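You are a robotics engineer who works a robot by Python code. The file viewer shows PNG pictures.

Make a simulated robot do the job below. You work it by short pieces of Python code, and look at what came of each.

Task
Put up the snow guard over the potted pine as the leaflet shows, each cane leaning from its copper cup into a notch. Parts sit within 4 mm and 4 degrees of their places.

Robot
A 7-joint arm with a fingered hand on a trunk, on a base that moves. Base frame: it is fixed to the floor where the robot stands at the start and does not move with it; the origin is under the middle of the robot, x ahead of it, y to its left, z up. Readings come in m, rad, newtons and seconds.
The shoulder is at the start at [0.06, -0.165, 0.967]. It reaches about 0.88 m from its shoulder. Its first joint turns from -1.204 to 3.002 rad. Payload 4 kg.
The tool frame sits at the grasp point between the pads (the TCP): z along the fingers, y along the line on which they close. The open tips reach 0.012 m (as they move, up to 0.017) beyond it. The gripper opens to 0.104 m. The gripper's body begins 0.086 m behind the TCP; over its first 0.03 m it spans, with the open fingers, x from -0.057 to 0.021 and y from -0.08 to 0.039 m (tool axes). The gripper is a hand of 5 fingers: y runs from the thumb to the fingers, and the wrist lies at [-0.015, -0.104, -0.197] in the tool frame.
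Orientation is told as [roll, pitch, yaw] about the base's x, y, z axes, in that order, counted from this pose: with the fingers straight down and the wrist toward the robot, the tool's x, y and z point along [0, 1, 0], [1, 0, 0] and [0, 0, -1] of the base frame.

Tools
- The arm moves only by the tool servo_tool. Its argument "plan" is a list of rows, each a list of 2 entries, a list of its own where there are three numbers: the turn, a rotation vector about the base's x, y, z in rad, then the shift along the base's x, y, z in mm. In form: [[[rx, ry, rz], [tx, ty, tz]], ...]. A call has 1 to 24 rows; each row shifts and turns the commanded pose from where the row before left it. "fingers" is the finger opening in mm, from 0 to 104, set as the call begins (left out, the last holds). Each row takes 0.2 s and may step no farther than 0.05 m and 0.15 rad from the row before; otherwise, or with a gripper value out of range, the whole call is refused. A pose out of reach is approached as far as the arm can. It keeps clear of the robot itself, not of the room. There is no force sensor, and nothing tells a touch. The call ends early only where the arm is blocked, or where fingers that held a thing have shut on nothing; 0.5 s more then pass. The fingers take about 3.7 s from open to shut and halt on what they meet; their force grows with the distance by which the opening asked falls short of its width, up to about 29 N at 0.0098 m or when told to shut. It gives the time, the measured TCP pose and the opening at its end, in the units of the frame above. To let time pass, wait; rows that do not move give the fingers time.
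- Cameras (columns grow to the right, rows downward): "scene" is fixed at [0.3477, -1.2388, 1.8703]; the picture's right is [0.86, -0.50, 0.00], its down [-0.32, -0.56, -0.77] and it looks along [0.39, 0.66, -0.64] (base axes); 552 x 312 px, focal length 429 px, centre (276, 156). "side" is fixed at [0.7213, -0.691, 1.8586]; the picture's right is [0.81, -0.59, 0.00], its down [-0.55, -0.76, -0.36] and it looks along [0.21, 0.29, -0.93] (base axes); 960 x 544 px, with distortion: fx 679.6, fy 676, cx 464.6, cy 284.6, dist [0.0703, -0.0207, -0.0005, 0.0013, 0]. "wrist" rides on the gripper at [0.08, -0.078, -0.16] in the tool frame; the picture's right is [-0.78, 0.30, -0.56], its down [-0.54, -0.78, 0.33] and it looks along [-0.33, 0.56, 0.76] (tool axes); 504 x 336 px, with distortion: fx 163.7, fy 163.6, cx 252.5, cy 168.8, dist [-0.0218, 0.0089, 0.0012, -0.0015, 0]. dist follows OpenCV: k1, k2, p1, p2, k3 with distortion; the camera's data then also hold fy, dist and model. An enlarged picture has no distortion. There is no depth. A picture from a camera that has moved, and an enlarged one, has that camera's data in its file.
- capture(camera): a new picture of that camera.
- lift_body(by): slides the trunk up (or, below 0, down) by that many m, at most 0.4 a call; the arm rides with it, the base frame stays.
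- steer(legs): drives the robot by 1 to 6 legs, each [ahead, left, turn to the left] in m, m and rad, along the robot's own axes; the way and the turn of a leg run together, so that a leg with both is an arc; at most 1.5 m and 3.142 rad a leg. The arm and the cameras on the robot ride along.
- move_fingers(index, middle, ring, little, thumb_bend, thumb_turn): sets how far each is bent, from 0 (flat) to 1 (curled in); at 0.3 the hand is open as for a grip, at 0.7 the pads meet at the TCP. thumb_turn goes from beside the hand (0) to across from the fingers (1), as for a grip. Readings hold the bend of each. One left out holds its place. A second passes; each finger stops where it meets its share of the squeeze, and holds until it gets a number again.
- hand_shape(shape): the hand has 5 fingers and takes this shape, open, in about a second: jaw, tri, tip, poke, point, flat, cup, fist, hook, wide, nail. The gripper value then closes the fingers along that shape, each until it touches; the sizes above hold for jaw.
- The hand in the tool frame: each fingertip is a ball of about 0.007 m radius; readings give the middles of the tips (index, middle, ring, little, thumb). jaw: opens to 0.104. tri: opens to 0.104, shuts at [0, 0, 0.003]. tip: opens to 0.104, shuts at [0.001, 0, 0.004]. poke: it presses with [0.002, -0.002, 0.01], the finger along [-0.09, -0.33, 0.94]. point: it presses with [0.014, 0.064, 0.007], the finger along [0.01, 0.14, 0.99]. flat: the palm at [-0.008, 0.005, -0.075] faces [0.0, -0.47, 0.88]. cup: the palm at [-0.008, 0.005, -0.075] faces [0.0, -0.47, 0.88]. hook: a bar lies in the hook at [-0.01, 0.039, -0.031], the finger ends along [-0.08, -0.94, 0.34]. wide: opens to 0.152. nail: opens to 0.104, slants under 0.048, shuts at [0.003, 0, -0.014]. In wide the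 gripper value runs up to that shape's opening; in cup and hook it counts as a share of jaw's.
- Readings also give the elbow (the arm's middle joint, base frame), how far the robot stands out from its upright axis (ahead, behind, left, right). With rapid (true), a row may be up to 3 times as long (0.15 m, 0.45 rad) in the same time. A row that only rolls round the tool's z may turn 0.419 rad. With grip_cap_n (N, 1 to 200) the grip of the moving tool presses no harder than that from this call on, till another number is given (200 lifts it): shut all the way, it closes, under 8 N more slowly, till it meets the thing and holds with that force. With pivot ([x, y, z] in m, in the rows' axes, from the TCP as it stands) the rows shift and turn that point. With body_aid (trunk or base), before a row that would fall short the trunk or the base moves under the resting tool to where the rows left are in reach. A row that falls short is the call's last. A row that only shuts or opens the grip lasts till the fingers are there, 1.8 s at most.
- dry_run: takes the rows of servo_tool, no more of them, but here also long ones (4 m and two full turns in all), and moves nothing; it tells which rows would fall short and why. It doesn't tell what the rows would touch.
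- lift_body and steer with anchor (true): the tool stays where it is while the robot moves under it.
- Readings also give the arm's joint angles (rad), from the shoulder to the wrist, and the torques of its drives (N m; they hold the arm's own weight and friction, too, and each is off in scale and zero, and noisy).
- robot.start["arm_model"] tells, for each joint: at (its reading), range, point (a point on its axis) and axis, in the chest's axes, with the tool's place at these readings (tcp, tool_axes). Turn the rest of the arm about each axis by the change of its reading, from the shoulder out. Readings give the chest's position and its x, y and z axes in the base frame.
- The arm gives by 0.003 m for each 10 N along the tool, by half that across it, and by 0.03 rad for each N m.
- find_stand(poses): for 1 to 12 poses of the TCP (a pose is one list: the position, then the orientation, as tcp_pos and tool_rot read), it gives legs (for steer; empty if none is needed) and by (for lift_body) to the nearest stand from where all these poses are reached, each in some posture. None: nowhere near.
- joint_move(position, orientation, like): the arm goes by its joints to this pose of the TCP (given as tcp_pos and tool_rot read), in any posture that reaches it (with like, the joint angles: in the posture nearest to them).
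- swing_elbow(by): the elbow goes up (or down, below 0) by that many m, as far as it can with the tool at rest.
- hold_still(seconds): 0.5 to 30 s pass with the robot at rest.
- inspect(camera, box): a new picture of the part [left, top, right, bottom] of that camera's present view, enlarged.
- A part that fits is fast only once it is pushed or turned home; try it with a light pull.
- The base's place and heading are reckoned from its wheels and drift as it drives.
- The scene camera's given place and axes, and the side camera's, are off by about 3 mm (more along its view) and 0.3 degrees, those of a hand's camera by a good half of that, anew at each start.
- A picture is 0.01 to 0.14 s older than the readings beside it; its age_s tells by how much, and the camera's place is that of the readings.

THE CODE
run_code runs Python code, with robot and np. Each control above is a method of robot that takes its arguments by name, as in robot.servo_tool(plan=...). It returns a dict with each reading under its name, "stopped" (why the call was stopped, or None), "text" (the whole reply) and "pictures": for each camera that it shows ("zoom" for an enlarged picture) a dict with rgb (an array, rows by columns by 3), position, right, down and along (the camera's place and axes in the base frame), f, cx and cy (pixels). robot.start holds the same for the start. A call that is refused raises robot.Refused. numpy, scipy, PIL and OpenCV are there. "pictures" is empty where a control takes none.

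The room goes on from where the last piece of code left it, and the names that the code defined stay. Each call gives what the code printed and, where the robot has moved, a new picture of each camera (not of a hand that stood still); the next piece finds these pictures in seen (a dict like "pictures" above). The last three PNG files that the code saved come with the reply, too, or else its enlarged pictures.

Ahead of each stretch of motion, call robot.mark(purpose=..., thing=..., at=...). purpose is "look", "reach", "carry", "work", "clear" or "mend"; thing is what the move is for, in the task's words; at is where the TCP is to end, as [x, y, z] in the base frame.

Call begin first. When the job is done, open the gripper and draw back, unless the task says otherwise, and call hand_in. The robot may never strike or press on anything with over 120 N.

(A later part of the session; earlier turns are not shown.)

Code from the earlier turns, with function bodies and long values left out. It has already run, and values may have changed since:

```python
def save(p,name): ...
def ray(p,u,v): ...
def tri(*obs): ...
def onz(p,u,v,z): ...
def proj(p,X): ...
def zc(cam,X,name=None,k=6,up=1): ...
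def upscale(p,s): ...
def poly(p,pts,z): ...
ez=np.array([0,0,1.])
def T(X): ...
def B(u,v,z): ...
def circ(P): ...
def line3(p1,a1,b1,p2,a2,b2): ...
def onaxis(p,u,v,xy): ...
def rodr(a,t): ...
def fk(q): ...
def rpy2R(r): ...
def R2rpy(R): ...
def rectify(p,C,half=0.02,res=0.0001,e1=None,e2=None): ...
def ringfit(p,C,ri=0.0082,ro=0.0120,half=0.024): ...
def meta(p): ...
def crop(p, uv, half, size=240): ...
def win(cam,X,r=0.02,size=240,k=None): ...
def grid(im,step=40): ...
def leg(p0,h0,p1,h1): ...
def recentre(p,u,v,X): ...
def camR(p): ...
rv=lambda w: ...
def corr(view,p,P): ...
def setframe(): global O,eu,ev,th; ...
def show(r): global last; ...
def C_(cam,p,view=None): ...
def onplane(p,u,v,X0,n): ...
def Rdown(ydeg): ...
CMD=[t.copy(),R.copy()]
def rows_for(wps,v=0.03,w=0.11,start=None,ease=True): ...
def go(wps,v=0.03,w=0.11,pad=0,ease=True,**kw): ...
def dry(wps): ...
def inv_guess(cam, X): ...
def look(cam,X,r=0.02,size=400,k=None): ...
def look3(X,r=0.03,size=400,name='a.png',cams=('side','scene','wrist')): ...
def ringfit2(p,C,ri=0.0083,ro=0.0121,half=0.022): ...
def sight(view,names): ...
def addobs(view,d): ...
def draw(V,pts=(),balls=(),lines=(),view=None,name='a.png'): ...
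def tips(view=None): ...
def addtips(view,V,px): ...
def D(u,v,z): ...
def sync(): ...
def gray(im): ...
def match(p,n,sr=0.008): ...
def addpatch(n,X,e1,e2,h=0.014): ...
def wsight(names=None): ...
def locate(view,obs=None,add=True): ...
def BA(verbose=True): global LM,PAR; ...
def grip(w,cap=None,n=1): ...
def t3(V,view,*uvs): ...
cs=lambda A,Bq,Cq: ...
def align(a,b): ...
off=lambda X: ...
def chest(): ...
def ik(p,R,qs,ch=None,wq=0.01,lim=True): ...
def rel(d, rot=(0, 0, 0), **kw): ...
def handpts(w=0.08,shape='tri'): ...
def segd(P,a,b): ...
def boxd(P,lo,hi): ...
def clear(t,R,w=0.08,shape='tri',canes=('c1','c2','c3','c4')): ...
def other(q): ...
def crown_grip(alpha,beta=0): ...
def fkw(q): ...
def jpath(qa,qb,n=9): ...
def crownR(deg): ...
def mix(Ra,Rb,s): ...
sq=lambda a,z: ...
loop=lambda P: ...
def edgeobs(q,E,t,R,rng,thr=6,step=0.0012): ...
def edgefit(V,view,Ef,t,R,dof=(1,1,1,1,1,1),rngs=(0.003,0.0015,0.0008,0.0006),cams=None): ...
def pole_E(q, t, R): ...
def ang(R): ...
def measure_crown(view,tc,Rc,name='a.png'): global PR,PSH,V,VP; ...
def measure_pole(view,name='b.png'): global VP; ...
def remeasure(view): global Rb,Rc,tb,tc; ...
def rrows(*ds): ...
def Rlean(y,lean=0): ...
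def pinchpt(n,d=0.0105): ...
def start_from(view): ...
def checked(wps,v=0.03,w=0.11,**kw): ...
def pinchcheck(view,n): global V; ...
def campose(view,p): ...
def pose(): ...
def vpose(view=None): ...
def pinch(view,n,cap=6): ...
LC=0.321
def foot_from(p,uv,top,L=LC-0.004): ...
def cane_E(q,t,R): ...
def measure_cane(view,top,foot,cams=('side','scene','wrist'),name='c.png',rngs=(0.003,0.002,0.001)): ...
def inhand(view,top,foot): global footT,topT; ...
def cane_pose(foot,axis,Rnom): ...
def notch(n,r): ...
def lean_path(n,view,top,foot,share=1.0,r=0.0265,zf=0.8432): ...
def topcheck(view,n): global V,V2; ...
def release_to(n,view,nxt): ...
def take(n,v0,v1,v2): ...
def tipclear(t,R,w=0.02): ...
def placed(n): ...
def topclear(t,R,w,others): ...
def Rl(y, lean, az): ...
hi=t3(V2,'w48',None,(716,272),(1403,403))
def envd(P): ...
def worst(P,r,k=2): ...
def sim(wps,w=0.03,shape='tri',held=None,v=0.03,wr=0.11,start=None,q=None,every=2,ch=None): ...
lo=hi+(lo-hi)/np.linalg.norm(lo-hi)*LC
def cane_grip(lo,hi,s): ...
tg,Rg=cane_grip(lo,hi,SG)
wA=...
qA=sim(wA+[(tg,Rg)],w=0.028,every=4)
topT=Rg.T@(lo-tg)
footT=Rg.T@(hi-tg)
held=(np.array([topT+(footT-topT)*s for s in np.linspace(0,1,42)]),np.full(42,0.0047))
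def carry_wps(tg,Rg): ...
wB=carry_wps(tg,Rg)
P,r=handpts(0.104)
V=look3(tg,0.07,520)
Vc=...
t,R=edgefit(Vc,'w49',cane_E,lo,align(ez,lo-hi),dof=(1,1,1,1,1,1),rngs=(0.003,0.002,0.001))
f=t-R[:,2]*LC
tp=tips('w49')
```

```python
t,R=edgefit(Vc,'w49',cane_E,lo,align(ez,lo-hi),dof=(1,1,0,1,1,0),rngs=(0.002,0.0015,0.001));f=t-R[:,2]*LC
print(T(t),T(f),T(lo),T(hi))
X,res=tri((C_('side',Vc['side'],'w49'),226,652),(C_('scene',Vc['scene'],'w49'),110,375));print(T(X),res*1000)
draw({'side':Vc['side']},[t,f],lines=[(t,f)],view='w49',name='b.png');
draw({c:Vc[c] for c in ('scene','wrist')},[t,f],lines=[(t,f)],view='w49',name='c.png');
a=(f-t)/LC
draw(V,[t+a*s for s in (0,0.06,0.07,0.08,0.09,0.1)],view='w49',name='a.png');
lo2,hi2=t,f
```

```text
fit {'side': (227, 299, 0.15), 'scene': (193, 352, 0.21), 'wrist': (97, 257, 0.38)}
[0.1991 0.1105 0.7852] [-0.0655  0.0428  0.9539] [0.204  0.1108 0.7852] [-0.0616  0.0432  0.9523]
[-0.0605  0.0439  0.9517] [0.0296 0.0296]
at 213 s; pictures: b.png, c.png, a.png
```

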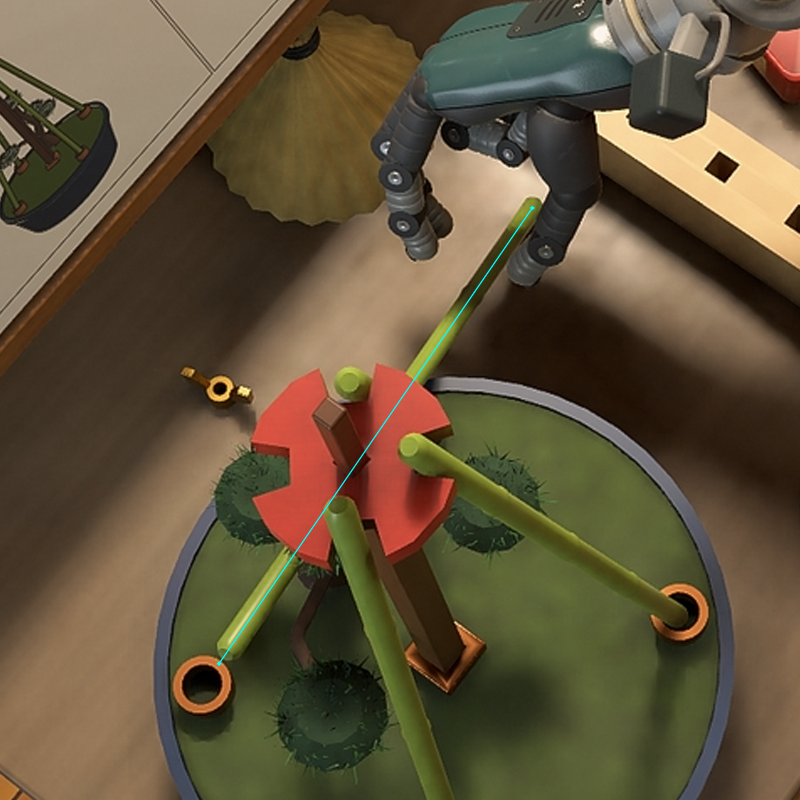

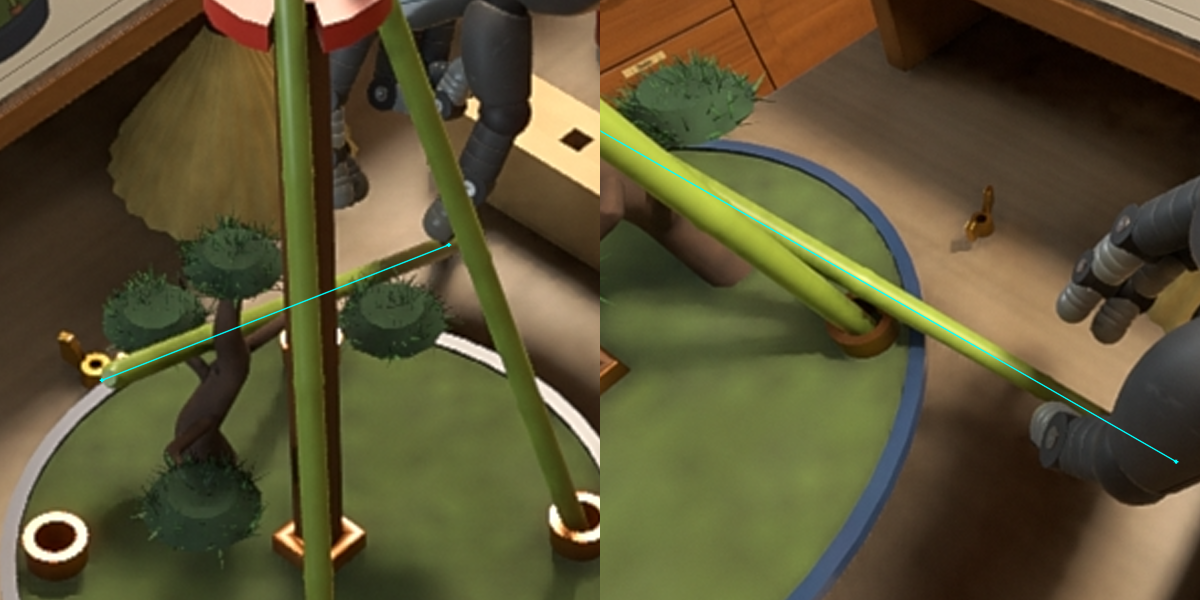

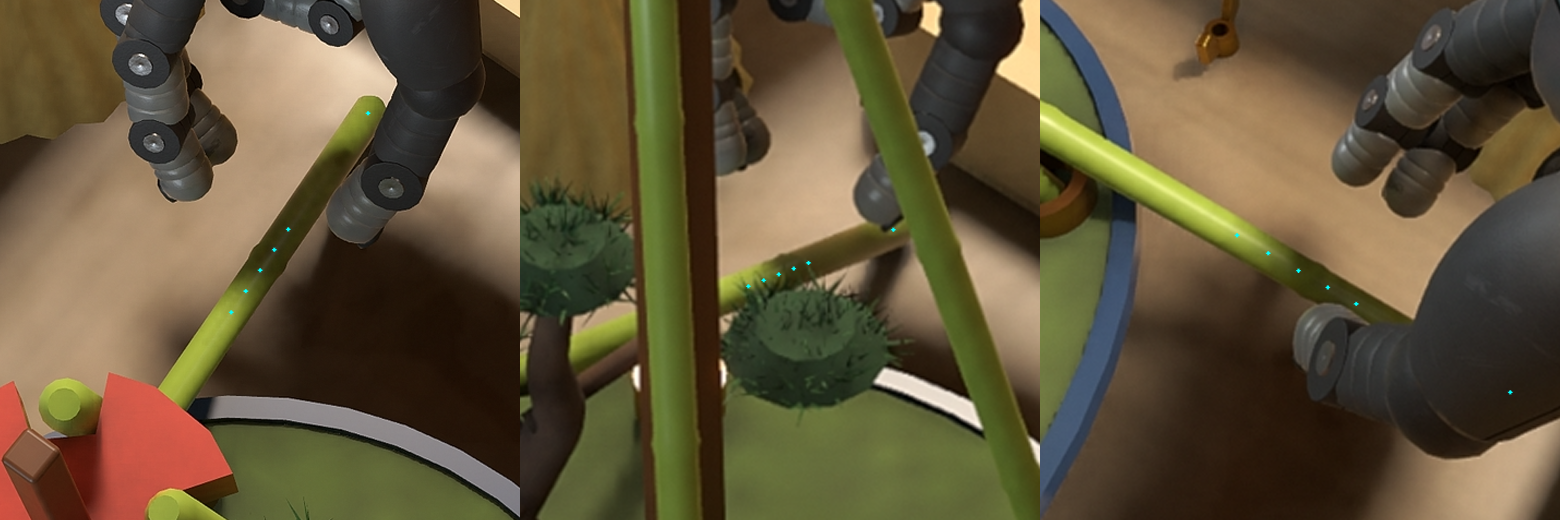

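```python
N0=t3(V,'w49',(269,259),(773,273),(1315,280))
Vn=look3(N0,0.025,500,'b.png')
for c in Vn:Vn[c]=dict(Vn[c],rgb=(255*(Vn[c]['rgb']/255.)**0.6).astype(np.uint8))
draw(Vn,[N0],balls=[(N0,0.0047)],lines=[(lo,hi)],view='w49',name='a.png');
a=(hi-lo)/LC;print((N0-lo)@a,Rg.T@(N0-tg)*1000)
```

```text
[0.1372 0.0963 0.8222] res [1.6751 2.3386 0.7436]
0.07756183013130509 [-7.4382  1.3855  5.9868]
at 213 s; pictures: b.png, a.png
```

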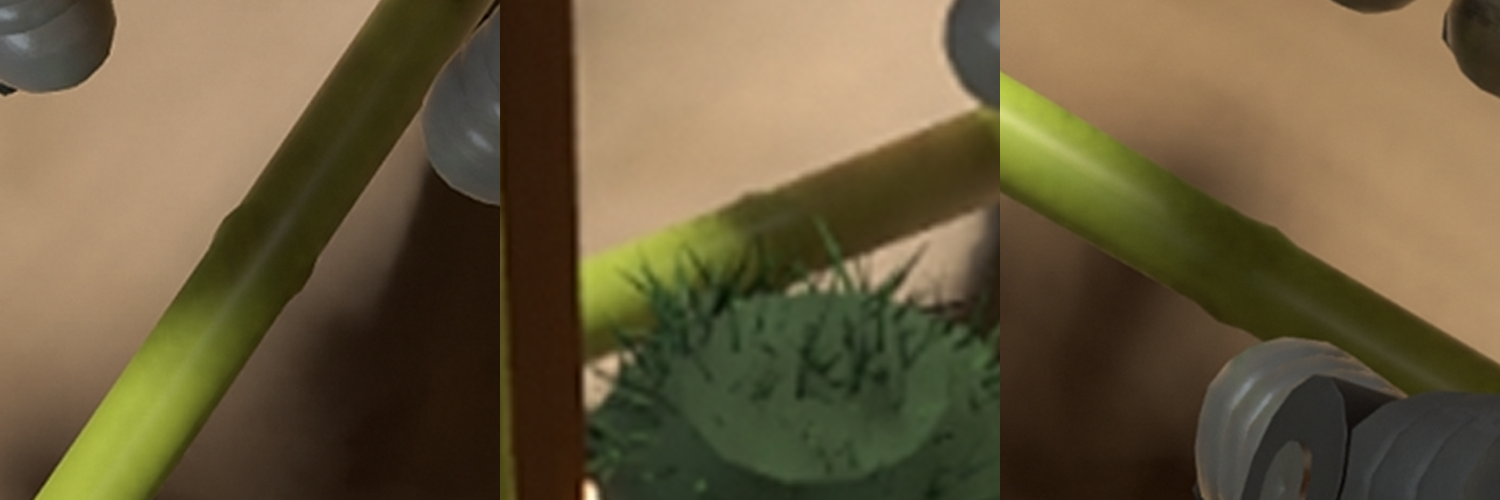

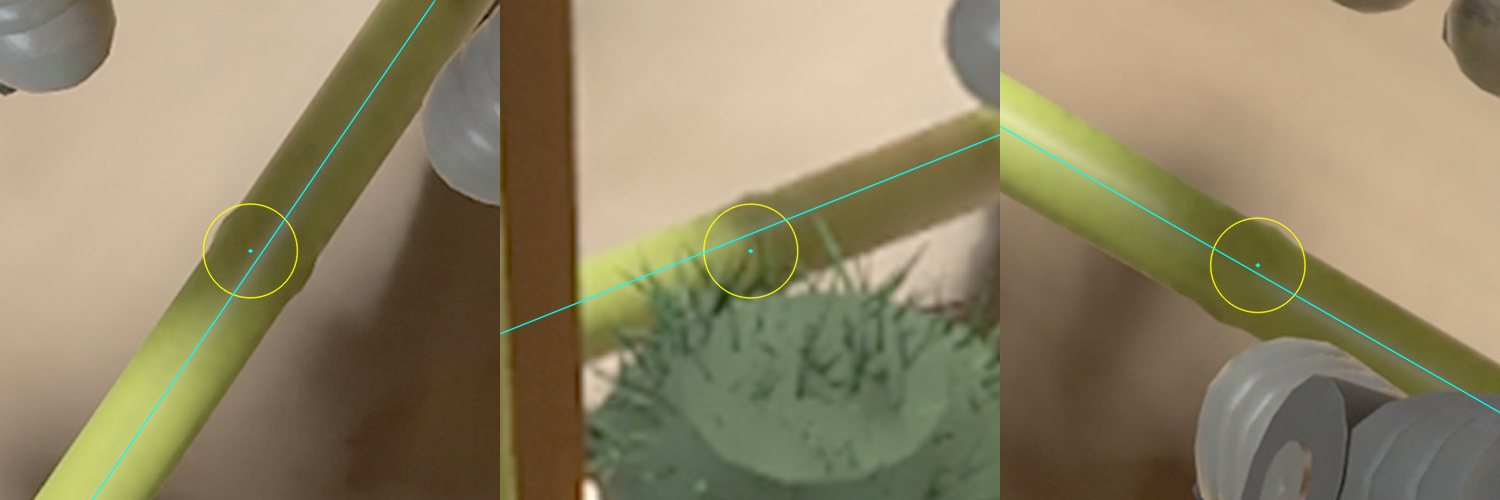

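```python
SG=0.095;tg,Rg=cane_grip(lo,hi,SG);tg=tg+Rg@[0,-0.0005,0.0003]
P,r=handpts(0.03);print(worst(tg+P@Rg.T,r,4))
start_from('w49');robot.mark(purpose='mend',thing='cane',at=tg.tolist())
go([(tg,Rg)],v=0.015,fingers=22)
locate('w50',add=False)
V=look3(tg,0.035,520);tp=tips('w50');t,R=vpose('w50');print('cane in tool',R.T@(lo+a*SG-t)*1000,R.T@a)
draw(V,[],balls=[(tp[i],0.007) for i in (0,1,4)],lines=[(lo,hi)],view='w50',name='a.png');
```

```text
[('pot', (19, 13)), ('table', (37, 3)), ('BR', (46, 1)), ('rack', (48, 6))]
t 214.1 stopped None tcp [0.8714, -0.3423, 0.8383] T [0.1279 0.0908 0.8383] rot [0.545, 0.0, 2.107] w 0.0202
 q [1.08, 0.878, -1.463, 1.159, 2.147, -0.607, -0.288] elbow [ 0.324  -0.2786  1.1205] tau [16.78, 5.1, 6.75, 1.07, 0.48, 0.39, -0.2]
 tips [[0.0083, 0.0179, 0.0044], [-0.0089, 0.0181, 0.0039], [-0.0252, -0.0063, -0.0558], [-0.036, -0.0082, -0.0616], [0.0003, -0.0182, 0.003]] bend [0.62, 0.62, 0.95, 0.96, 0.63, 1.0]
 extra {"joints allow a turn about the tool's z of": [2.269, -0.698]}
 err mm [ 1.9466 -0.1094  2.2029] deg [ 0.0791 -0.1333  0.0857]
w50 corr mm/mrad [-1.8137  0.073   0.7027  0.2496 -0.3737  0.62  ] {'L13': 0.13, 'BL': 6.37, 'BR': 0.12}
cane in tool [-1.3926 -0.0222  2.5534] [ 1.     -0.0006 -0.0026]
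at 214 s; pictures: scene, wrist, side, a.png
```

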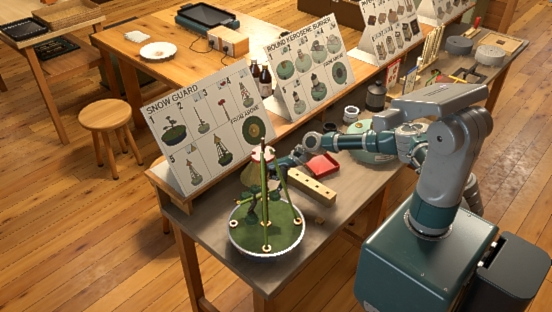

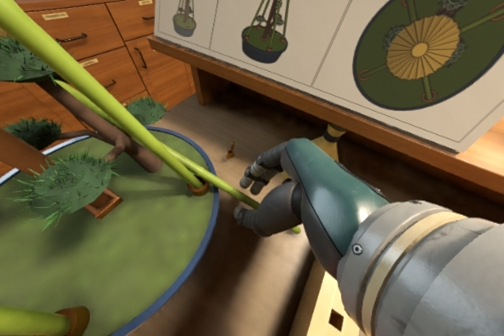

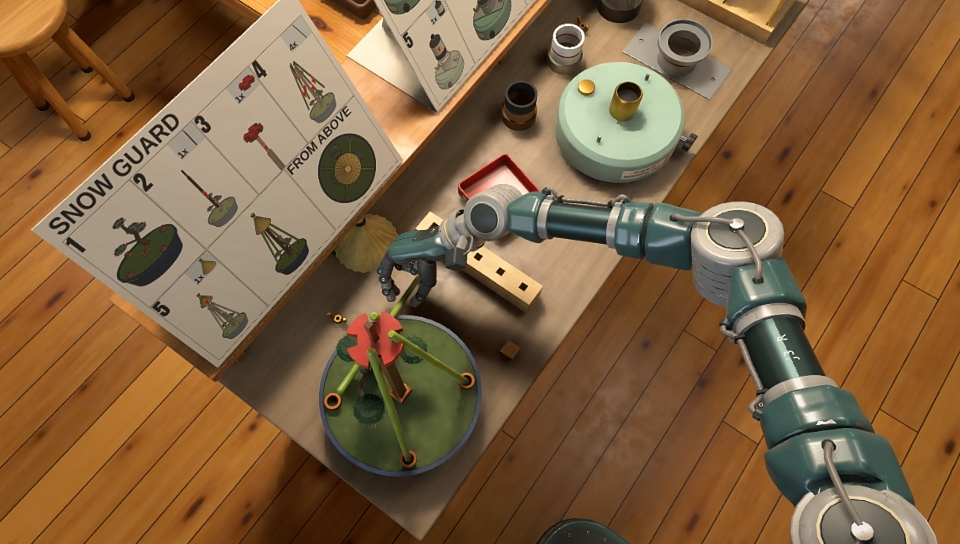

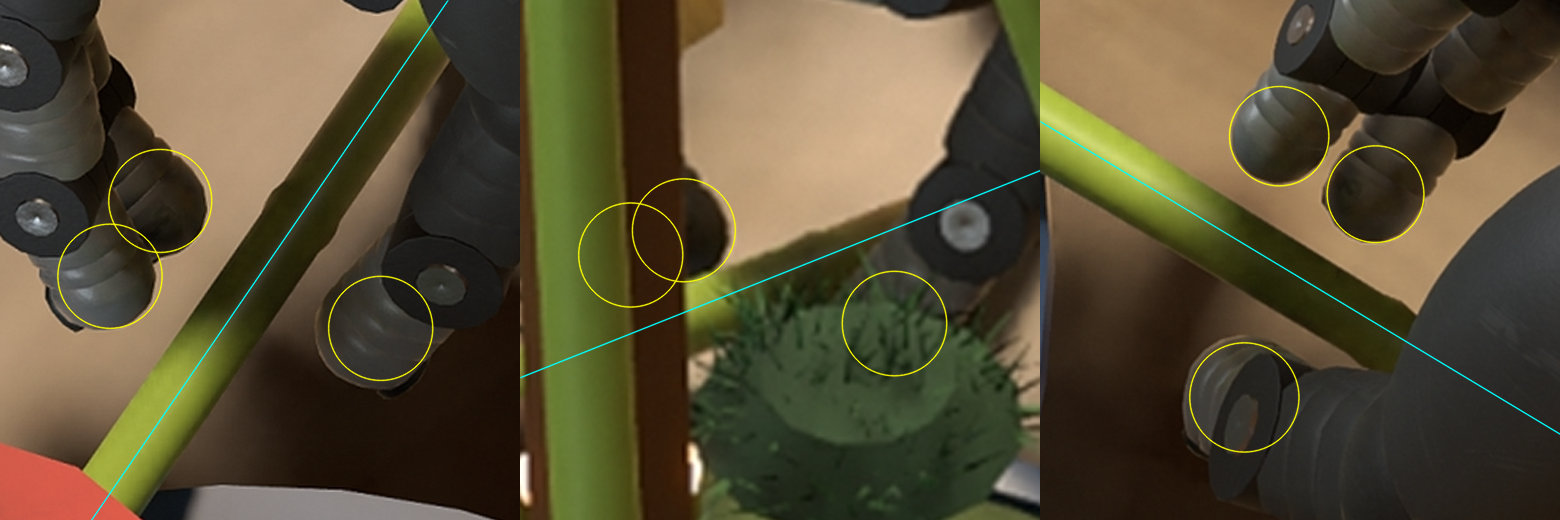

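```python
grip(0,10,n=2)
V=look3(tg,0.035,520);tp=tips('w50')
draw(V,[],balls=[(tp[i],0.007) for i in (0,1,4)],lines=[(lo,hi)],view='w50',name='a.png');
Vc={'side':look('side',(lo+hi)/2,0.17,700),'scene':look('scene',(lo+hi)/2,0.12,700)}
draw(Vc,[lo,hi],view='w50',name='b.png');
```

```text
t 215.8 stopped None tcp [0.8715, -0.3421, 0.8385] T [0.1281 0.091  0.8385] rot [0.545, 0.0, 2.107] w 0.0053
 q [1.08, 0.878, -1.461, 1.159, 2.147, -0.607, -0.288] elbow [ 0.324  -0.2786  1.1205] tau [16.59, 4.51, 6.84, 1.04, 0.48, 0.46, -0.1]
 tips [[0.0086, 0.0106, 0.0037], [-0.0096, 0.0101, 0.0039], [-0.0237, -0.0072, -0.0616], [-0.0365, -0.0084, -0.0676], [0.0001, -0.0101, 0.0037]] bend [0.68, 0.68, 1.0, 1.0, 0.68, 1.0]
 extra {"joints allow a turn about the tool's z of": [2.269, -0.698]}
at 216 s; pictures: scene, wrist, side, a.png, b.png
```

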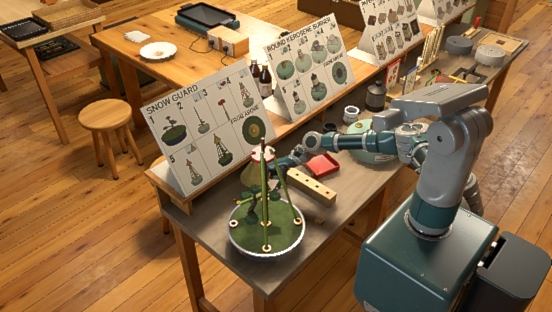

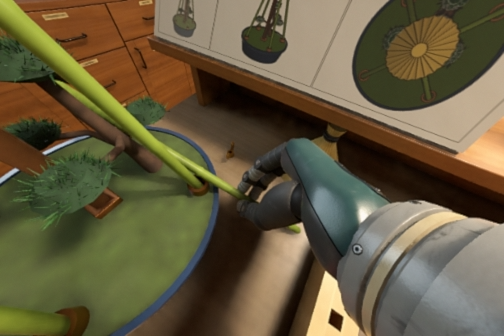

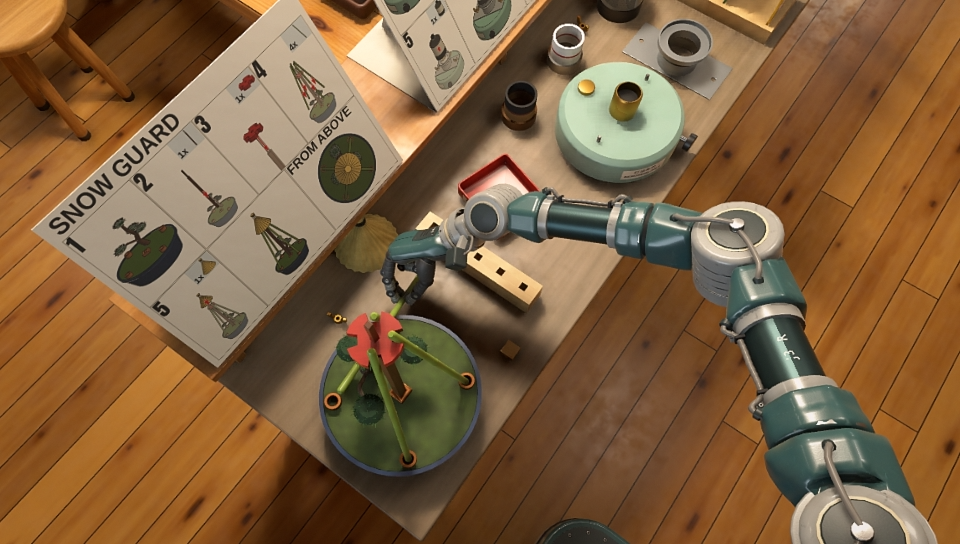

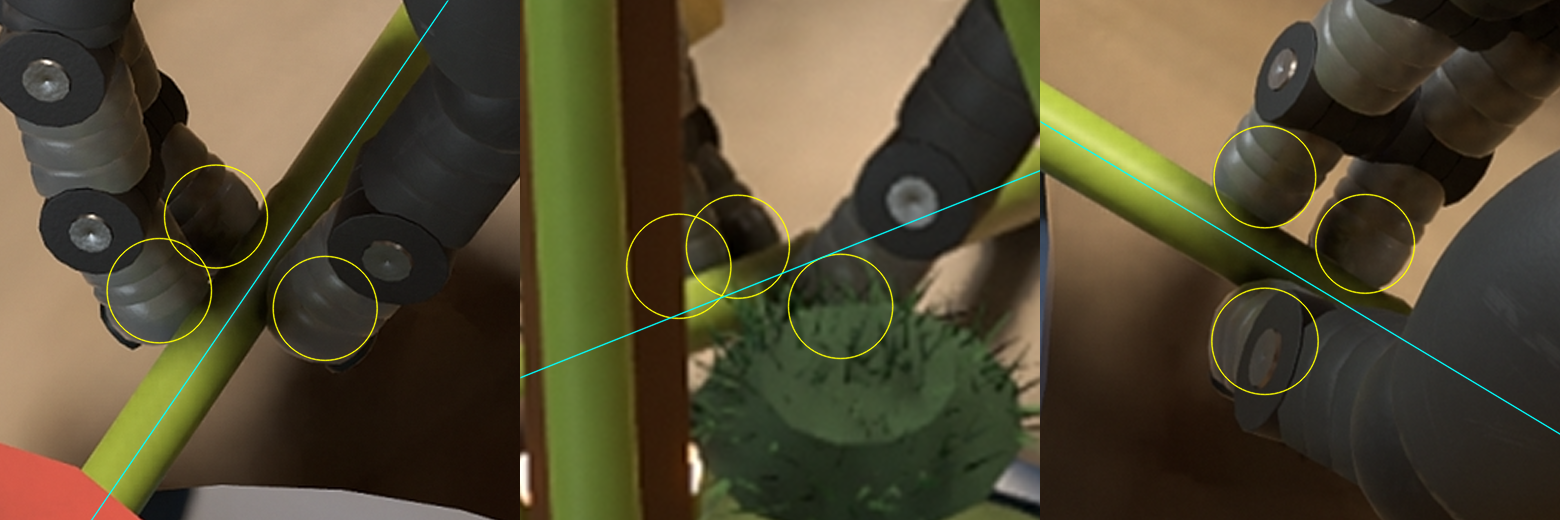

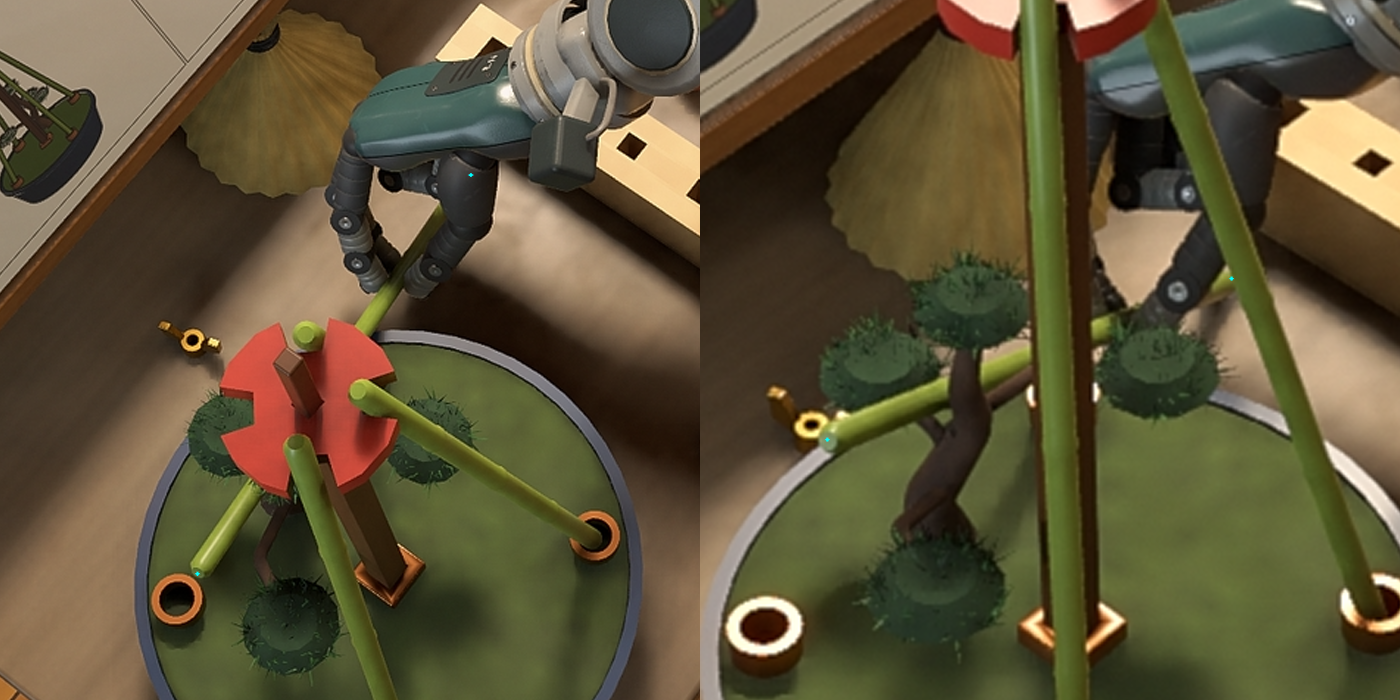

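```python
inhand('w50',lo,hi);start_from('w50');tg,Rg=CMD[0].copy(),CMD[1].copy()
robot.mark(purpose='mend',thing='cane',at=B(-0.072,0.072,1.09).tolist())
go([(tg+D(0,0.004,0.022),Rg)],v=0.007)
t,R=vpose('w50');top,foot=t+R@topT,t+R@footT
Vc={'side':look('side',(lo+hi)/2,0.17,700),'scene':look('scene',(lo+hi)/2,0.12,700)}
draw(Vc,[top,foot],view='w50',name='b.png');
```

```text
in hand [-96.2925  -0.0881   3.0263] [224.7064  -0.1709   2.2121]
t 217.2 stopped None tcp [0.87, -0.3377, 0.8581] T [0.1279 0.0956 0.8581] rot [0.545, 0.0, 2.107] w 0.0055
 q [1.121, 0.894, -1.466, 1.183, 2.119, -0.632, -0.237] elbow [ 0.3283 -0.2772  1.1308] tau [17.02, 3.77, 7.12, 0.85, 0.39, 0.36, -0.11]
 tips [[0.0086, 0.0106, 0.0037], [-0.0096, 0.0101, 0.0039], [-0.026, -0.0044, -0.0649], [-0.0375, -0.006, -0.0715], [0.0001, -0.0101, 0.0037]] bend [0.68, 0.68, 1.0, 1.0, 0.68, 1.0]
 extra {"joints allow a turn about the tool's z of": [2.269, -0.873]}
 err mm [ 1.9504  1.2573 -1.5974] deg [0.1312 0.0667 0.0135]
at 217 s; pictures: scene, wrist, side, b.png
```

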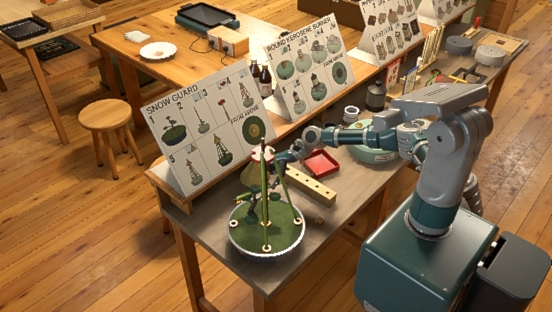

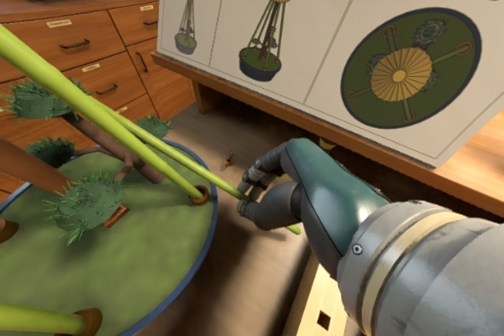

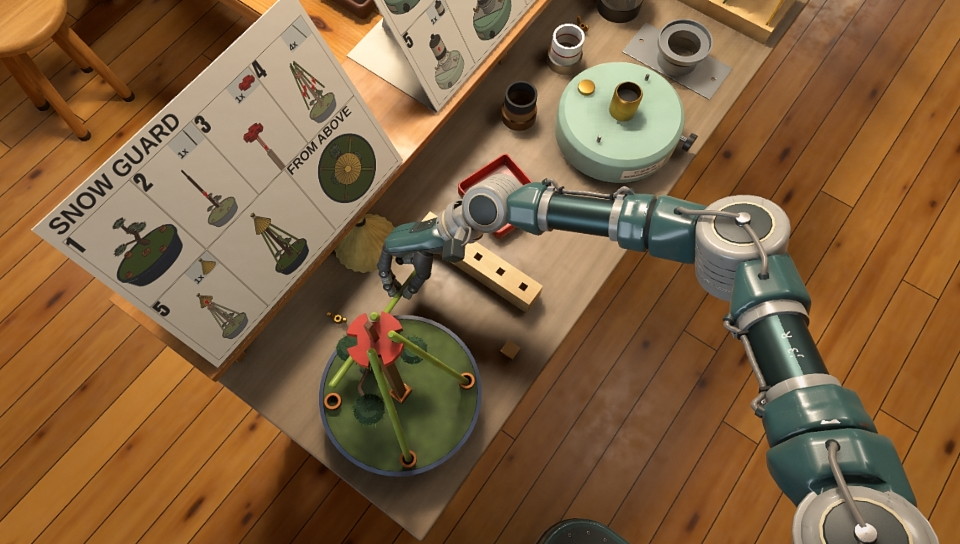

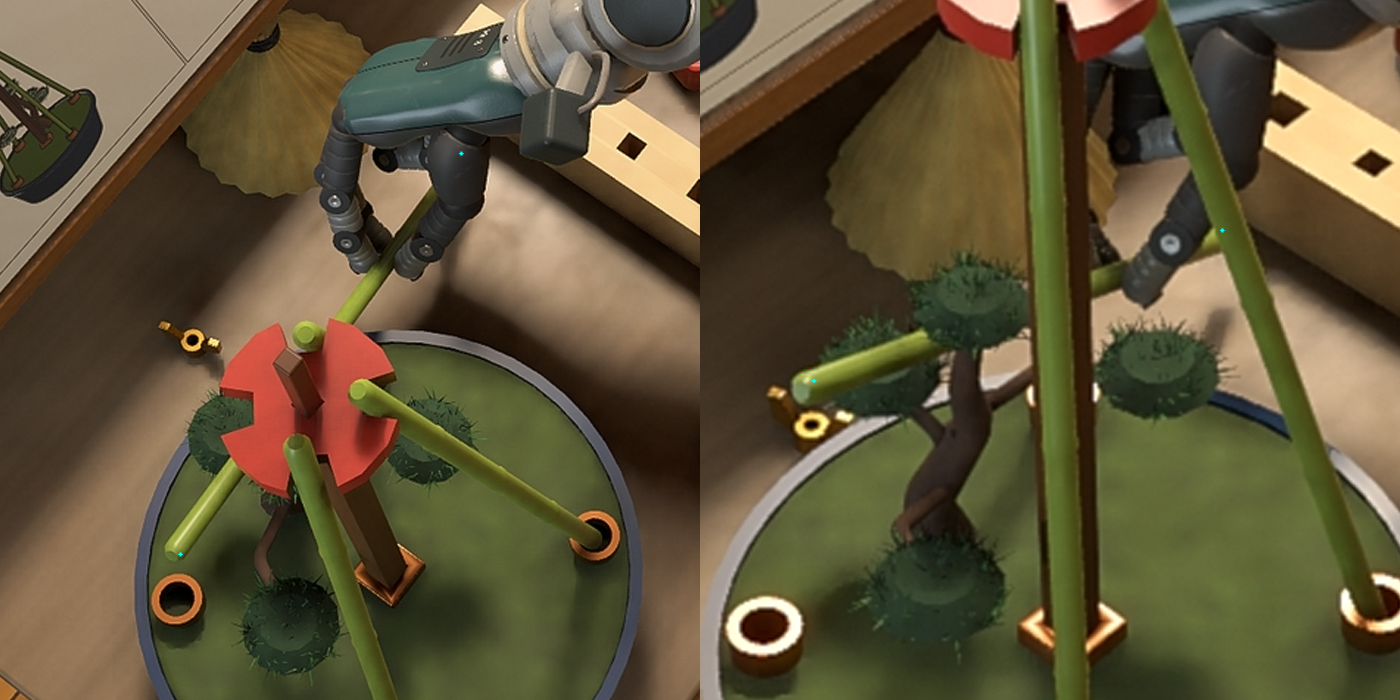

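```python
Y=lambda a:rv([0,0,np.radians(a)])@Rg
tE,RE=cane_pose(LM['BL']*[1,1,0]+[0,0,0.866],ez,Rlean(90,90))
wB=[(tg+D(0,0.011,0.036),Y(-3)),(tg+D(0,0.024,0.07),Y(-8)),(B(0.115,0.13,1.02),Rlean(92,-15)),(B(0.06,0.135,1.115),Rlean(90,15)),
     (B(0,0.13,1.14),Rlean(90,45)),(B(-0.053,0.105,1.122),Rlean(90,75)),(tE,RE)]
held=(np.array([topT+(footT-topT)*s for s in np.linspace(0,1,42)]),np.full(42,0.0047))
sim(wB,w=0.01,held=held,v=0.02,wr=0.085,every=3)
dry(wB)
```

```text
0 [0.126 0.095 0.86 ] [ 1.12  0.89 -1.46  1.18  2.12 -0.64 -0.24]  [('pot', (24, 13)), ('BR', (46, 1))] | [('tree', (2, 4)), ('BR', (8, 3))]
3 [0.126 0.112 0.896] [ 1.23  0.92 -1.54  1.25  2.01 -0.58  0.01]  [('shelf', (43, 2)), ('pot', (50, 13))] | [('tree', (26, 4)), ('rack', (29, 0))]
6 [0.123 0.123 0.956] [ 1.45  0.94 -1.67  1.38  1.71 -0.62  0.4 ]  [('shelf', (66, 4)), ('crown', (73, 16))] | [('tree', (55, 4)), ('BR', (62, 3))]
9 [0.116 0.13  1.014] [ 1.62  0.91 -1.73  1.47  1.48 -0.77  0.65]  [('BR', (64, 16)), ('pole', (66, 16))] | [('BR', (79, 3)), ('tree', (86, 3))]
12 [0.096 0.133 1.069] [ 1.79  0.8  -1.78  1.51  1.3  -1.02  0.8 ]  [('pole', (51, 16)), ('BR', (67, 16))] | [('BR', (90, 3)), ('crown', (105, 3))]
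15 [0.065 0.135 1.111] [ 1.9   0.61 -1.83  1.49  1.22 -1.25  0.86]  [('pole', (68, 14)), ('crown', (76, 11))] | [('BR', (99, 2)), ('crown', (100, 2))]
18 [0.036 0.135 1.13 ] [ 1.95  0.42 -1.9   1.43  1.15 -1.41  0.86]  [('pole', (68, 14)), ('crown', (71, 11))] | [('crown', (97, 2)), ('BR', (102, 2))]
21 [0.006 0.131 1.14 ] [ 1.97  0.23 -1.98  1.35  1.1  -1.56  0.83]  [('crown', (70, 12)), ('BR', (81, 12))] | [('crown', (94, 2)), ('shelf', (99, 5))]
24 [-0.021  0.124  1.137] [ 1.95  0.05 -2.07  1.27  1.06 -1.68  0.78]  [('crown', (67, 12)), ('BR', (85, 12))] | [('shelf', (82, 5)), ('crown', (88, 1))]
27 [-0.047  0.111  1.126] [ 1.91 -0.12 -2.18  1.2   1.01 -1.79  0.73]  [('crown', (67, 13)), ('BR', (86, 13))] | [('pot', (70, 5)), ('crown', (80, 1))]
30 [-0.067  0.084  1.103] [ 1.83 -0.26 -2.3   1.17  0.96 -1.92  0.7 ]  [('crown', (57, 13)), ('pole', (79, 13))] | [('pot', (22, 5)), ('tree', (53, 5))]
32 [-0.074  0.071  1.091] [ 1.8  -0.3  -2.35  1.17  0.95 -1.97  0.69]  [('crown', (57, 13)), ('pole', (74, 13))] | [('pot', (9, 5)), ('tree', (40, 5))]
every row is in reach
fingertips at the last pose, as now bent (base frame): [[0.686, -0.407, 1.081], [0.686, -0.407, 1.099], [0.623, -0.441, 1.115], [0.619, -0.443, 1.127], [0.691, -0.426, 1.09]]
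at 217 s; pictures: scene, wrist, side
```

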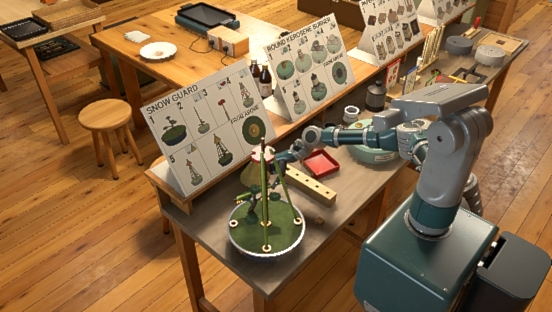

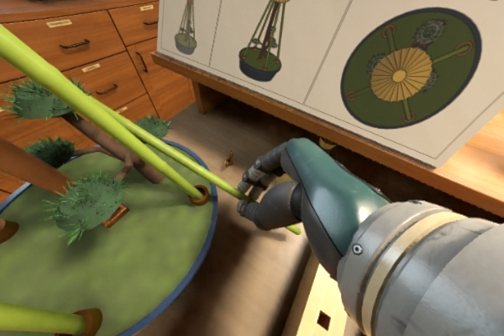

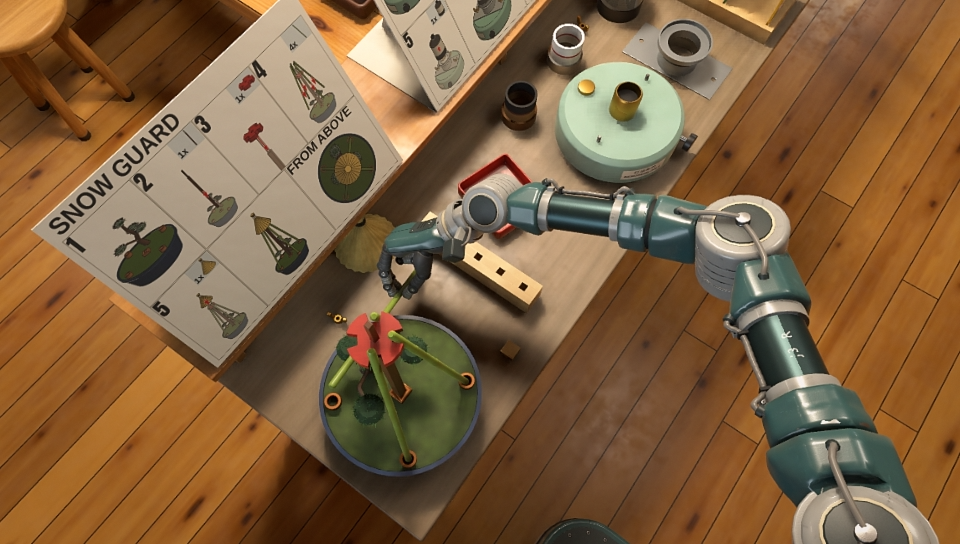

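```python
print(len(rows_for(wB[:5],0.02,0.085)[0]))
go(wB[:5],v=0.02,w=0.085)
locate('w51',add=False)
t,R=vpose('w51');top,foot=t+R@topT,t+R@footT
V=look3((top+foot)/2,0.17,520);draw(V,[top,foot],view='w51');
V2=look3(foot,0.04,450,cams=('side','scene'));draw(V2,[foot],view='w51',name='b.png');draw(V,[top,foot],view='w51');
```

```text
23
t 222.2 stopped None tcp [0.7394, -0.3398, 1.1396] T [0.002  0.1304 1.1396] rot [-0.782, -0.004, 1.858] w 0.0055
 q [2.012, 0.18, -2.056, 1.351, 1.14, -1.552, 0.845] elbow [ 0.1192 -0.1694  1.3615] tau [19.79, 1.4, 5.55, -3.89, -0.96, -0.31, -0.11]
 tips [[0.0074, 0.0093, 0.0033], [-0.0096, 0.0101, 0.0039], [-0.0251, -0.0043, -0.0646], [-0.0375, -0.006, -0.0715], [0.0001, -0.0101, 0.0037]] bend [0.68, 0.68, 1.0, 1.0, 0.68, 1.0]
 extra {"joints allow a turn about the tool's z of": [1.396, -1.571]}
 err mm [ 1.7823  0.9606 -0.4   ] deg [0.1648 0.2515 0.0945]
w51 corr mm/mrad [-1.4841 -0.4727  0.1212  0.3432  2.8422  0.5454] {'L00': 0.06, 'L01': 0.07, 'L02': 0.03, 'L03': 0.07, 'L04': 0.05, 'L05': 0.08, 'L07': 0.06, 'L08': 0.05, 'L10': 0.09, 'L14': 0.12, 'BR': 0.05}
at 222 s; pictures: scene, wrist, side, b.png, a.png
```

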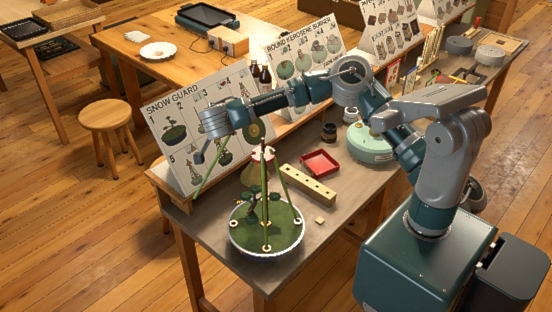

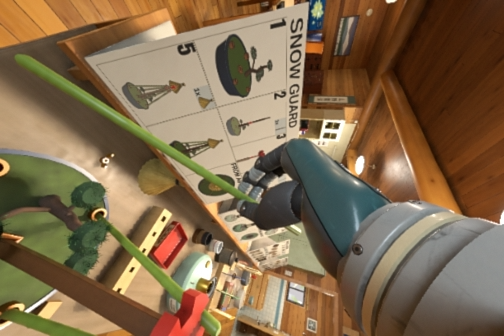

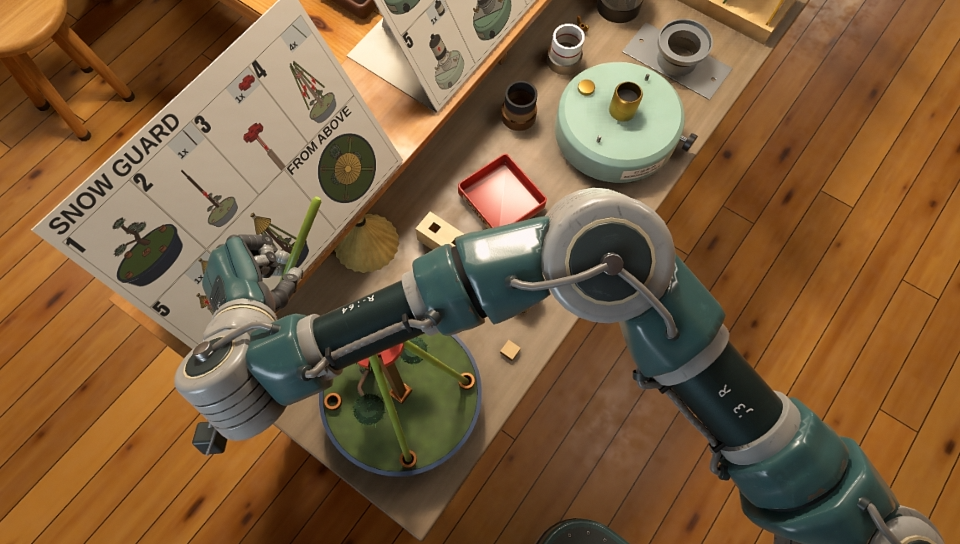

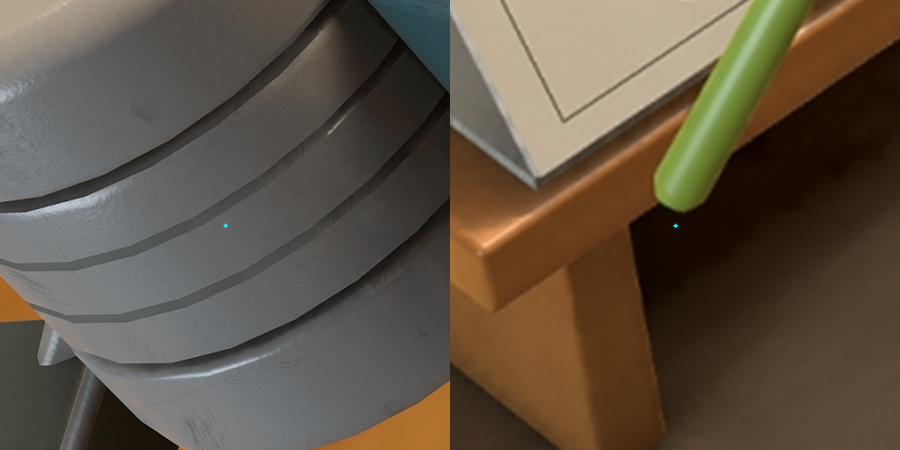

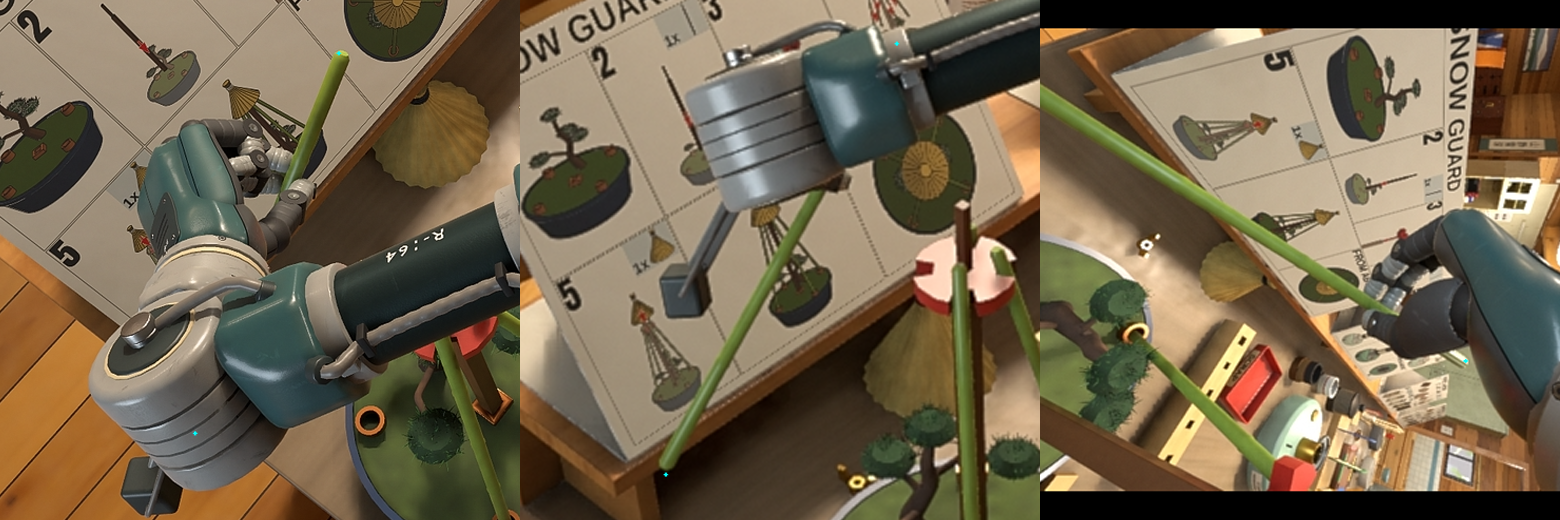

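```python
def cane_fit(view,top,foot,name='c.png',side=True):
    Vc={'scene':look('scene',top*0.35+foot*0.65,0.11,520),'wrist':look('wrist',top*0.25+foot*0.75,0.09,520)}
    if side:Vc['side']=look('side',top*0.85+foot*0.15,0.05,520)
    t,R=edgefit(Vc,view,cane_E,top,align(ez,top-foot),dof=(1,1,0,1,1,0),rngs=(0.003,0.002,0.001));a=R[:,2]
    t=t+a*((top-t)@a);f=t-a*np.linalg.norm(top-foot)
    draw(Vc,[t,f],lines=[(t,f)],view=view,name=name);print(' top',T(t),'foot',T(f));return t,f
top,foot=cane_fit('w51',top,foot)
V2={'side':look('side',top,0.02,450),'scene':look('scene',foot,0.02,450),'wrist':look('wrist',foot,0.02,450)}
a=(top-foot)/LC
draw(V2,[top,top-a*0.005,foot,foot+a*0.005],view='w51',name='b.png');inhand('w51',top,foot)
```

```text
fit {'scene': (222, 312, 0.1), 'wrist': (125, 270, 0.26), 'side': (62, 150, 0.28)}
 top [0.0699 0.1259 1.2061] foot [-0.1529  0.1384  0.9754]
 in hand [-96.121   -4.1365   1.9281] [224.5987   7.7926   8.0579]
at 222 s; pictures: c.png, b.png
```

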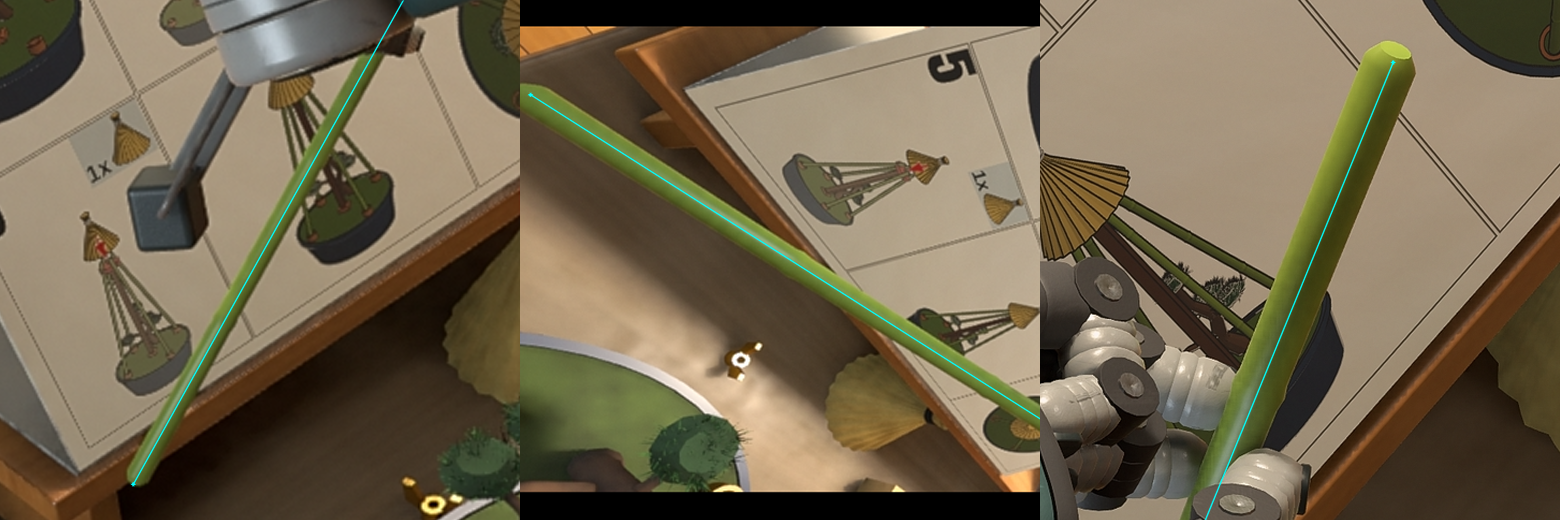

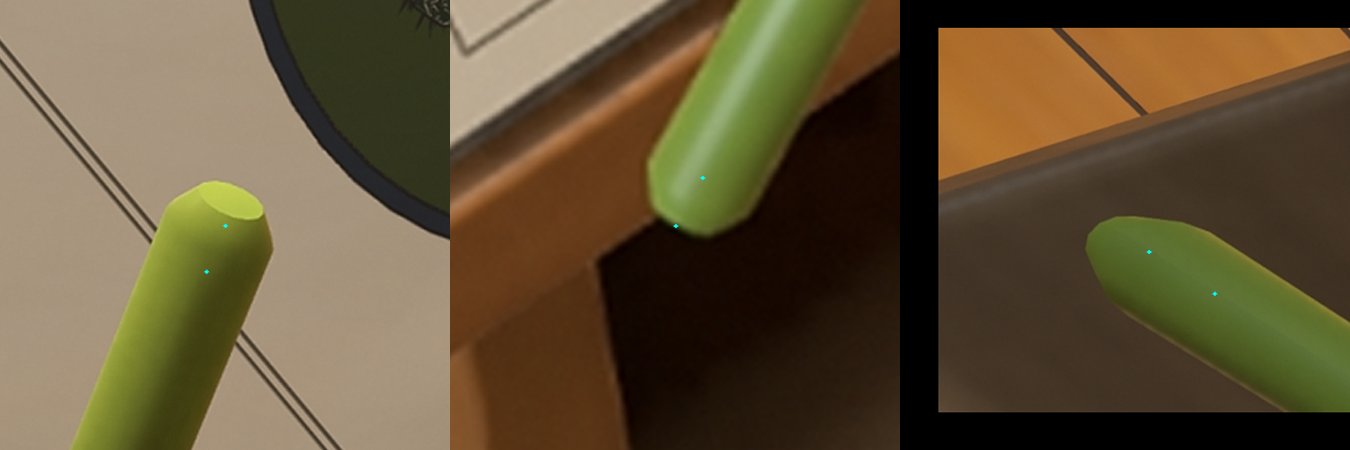

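```python
f1=t3(V2,'w51',None,(691,212),(1115,244))
t,R=vpose('w51');print(R.T@(f1-t)*1000)
o,d=ray(C_('side',V2['side'],'w51'),232,200)
for L in (0.317,0.319,0.321):
    b=(f1-o)@d;s=b-np.sqrt(L*L-((f1-o)@(f1-o)-b*b));X=o+d*s;tT=R.T@(X-t);fT=R.T@(f1-t);k=-tT[0]/(fT[0]-tT[0]);print(L,tT*1000,'at grip',(tT+k*(fT-tT))*1000)
```

```text
[-0.1541  0.1343  0.9809] res [0.442 0.442]
[221.5692   3.7955   3.2492]
0.317 [-95.367   -0.5695   7.875 ] at grip [0.     0.7439 6.4831]
0.319 [-97.3652  -2.5995   4.2418] at grip [ 0.     -0.6472  3.9388]
0.321 [-99.3115  -4.5768   0.7028] at grip [ 0.     -1.9856  1.4909]
at 222 s; pictures: none, as the robot has not moved
```

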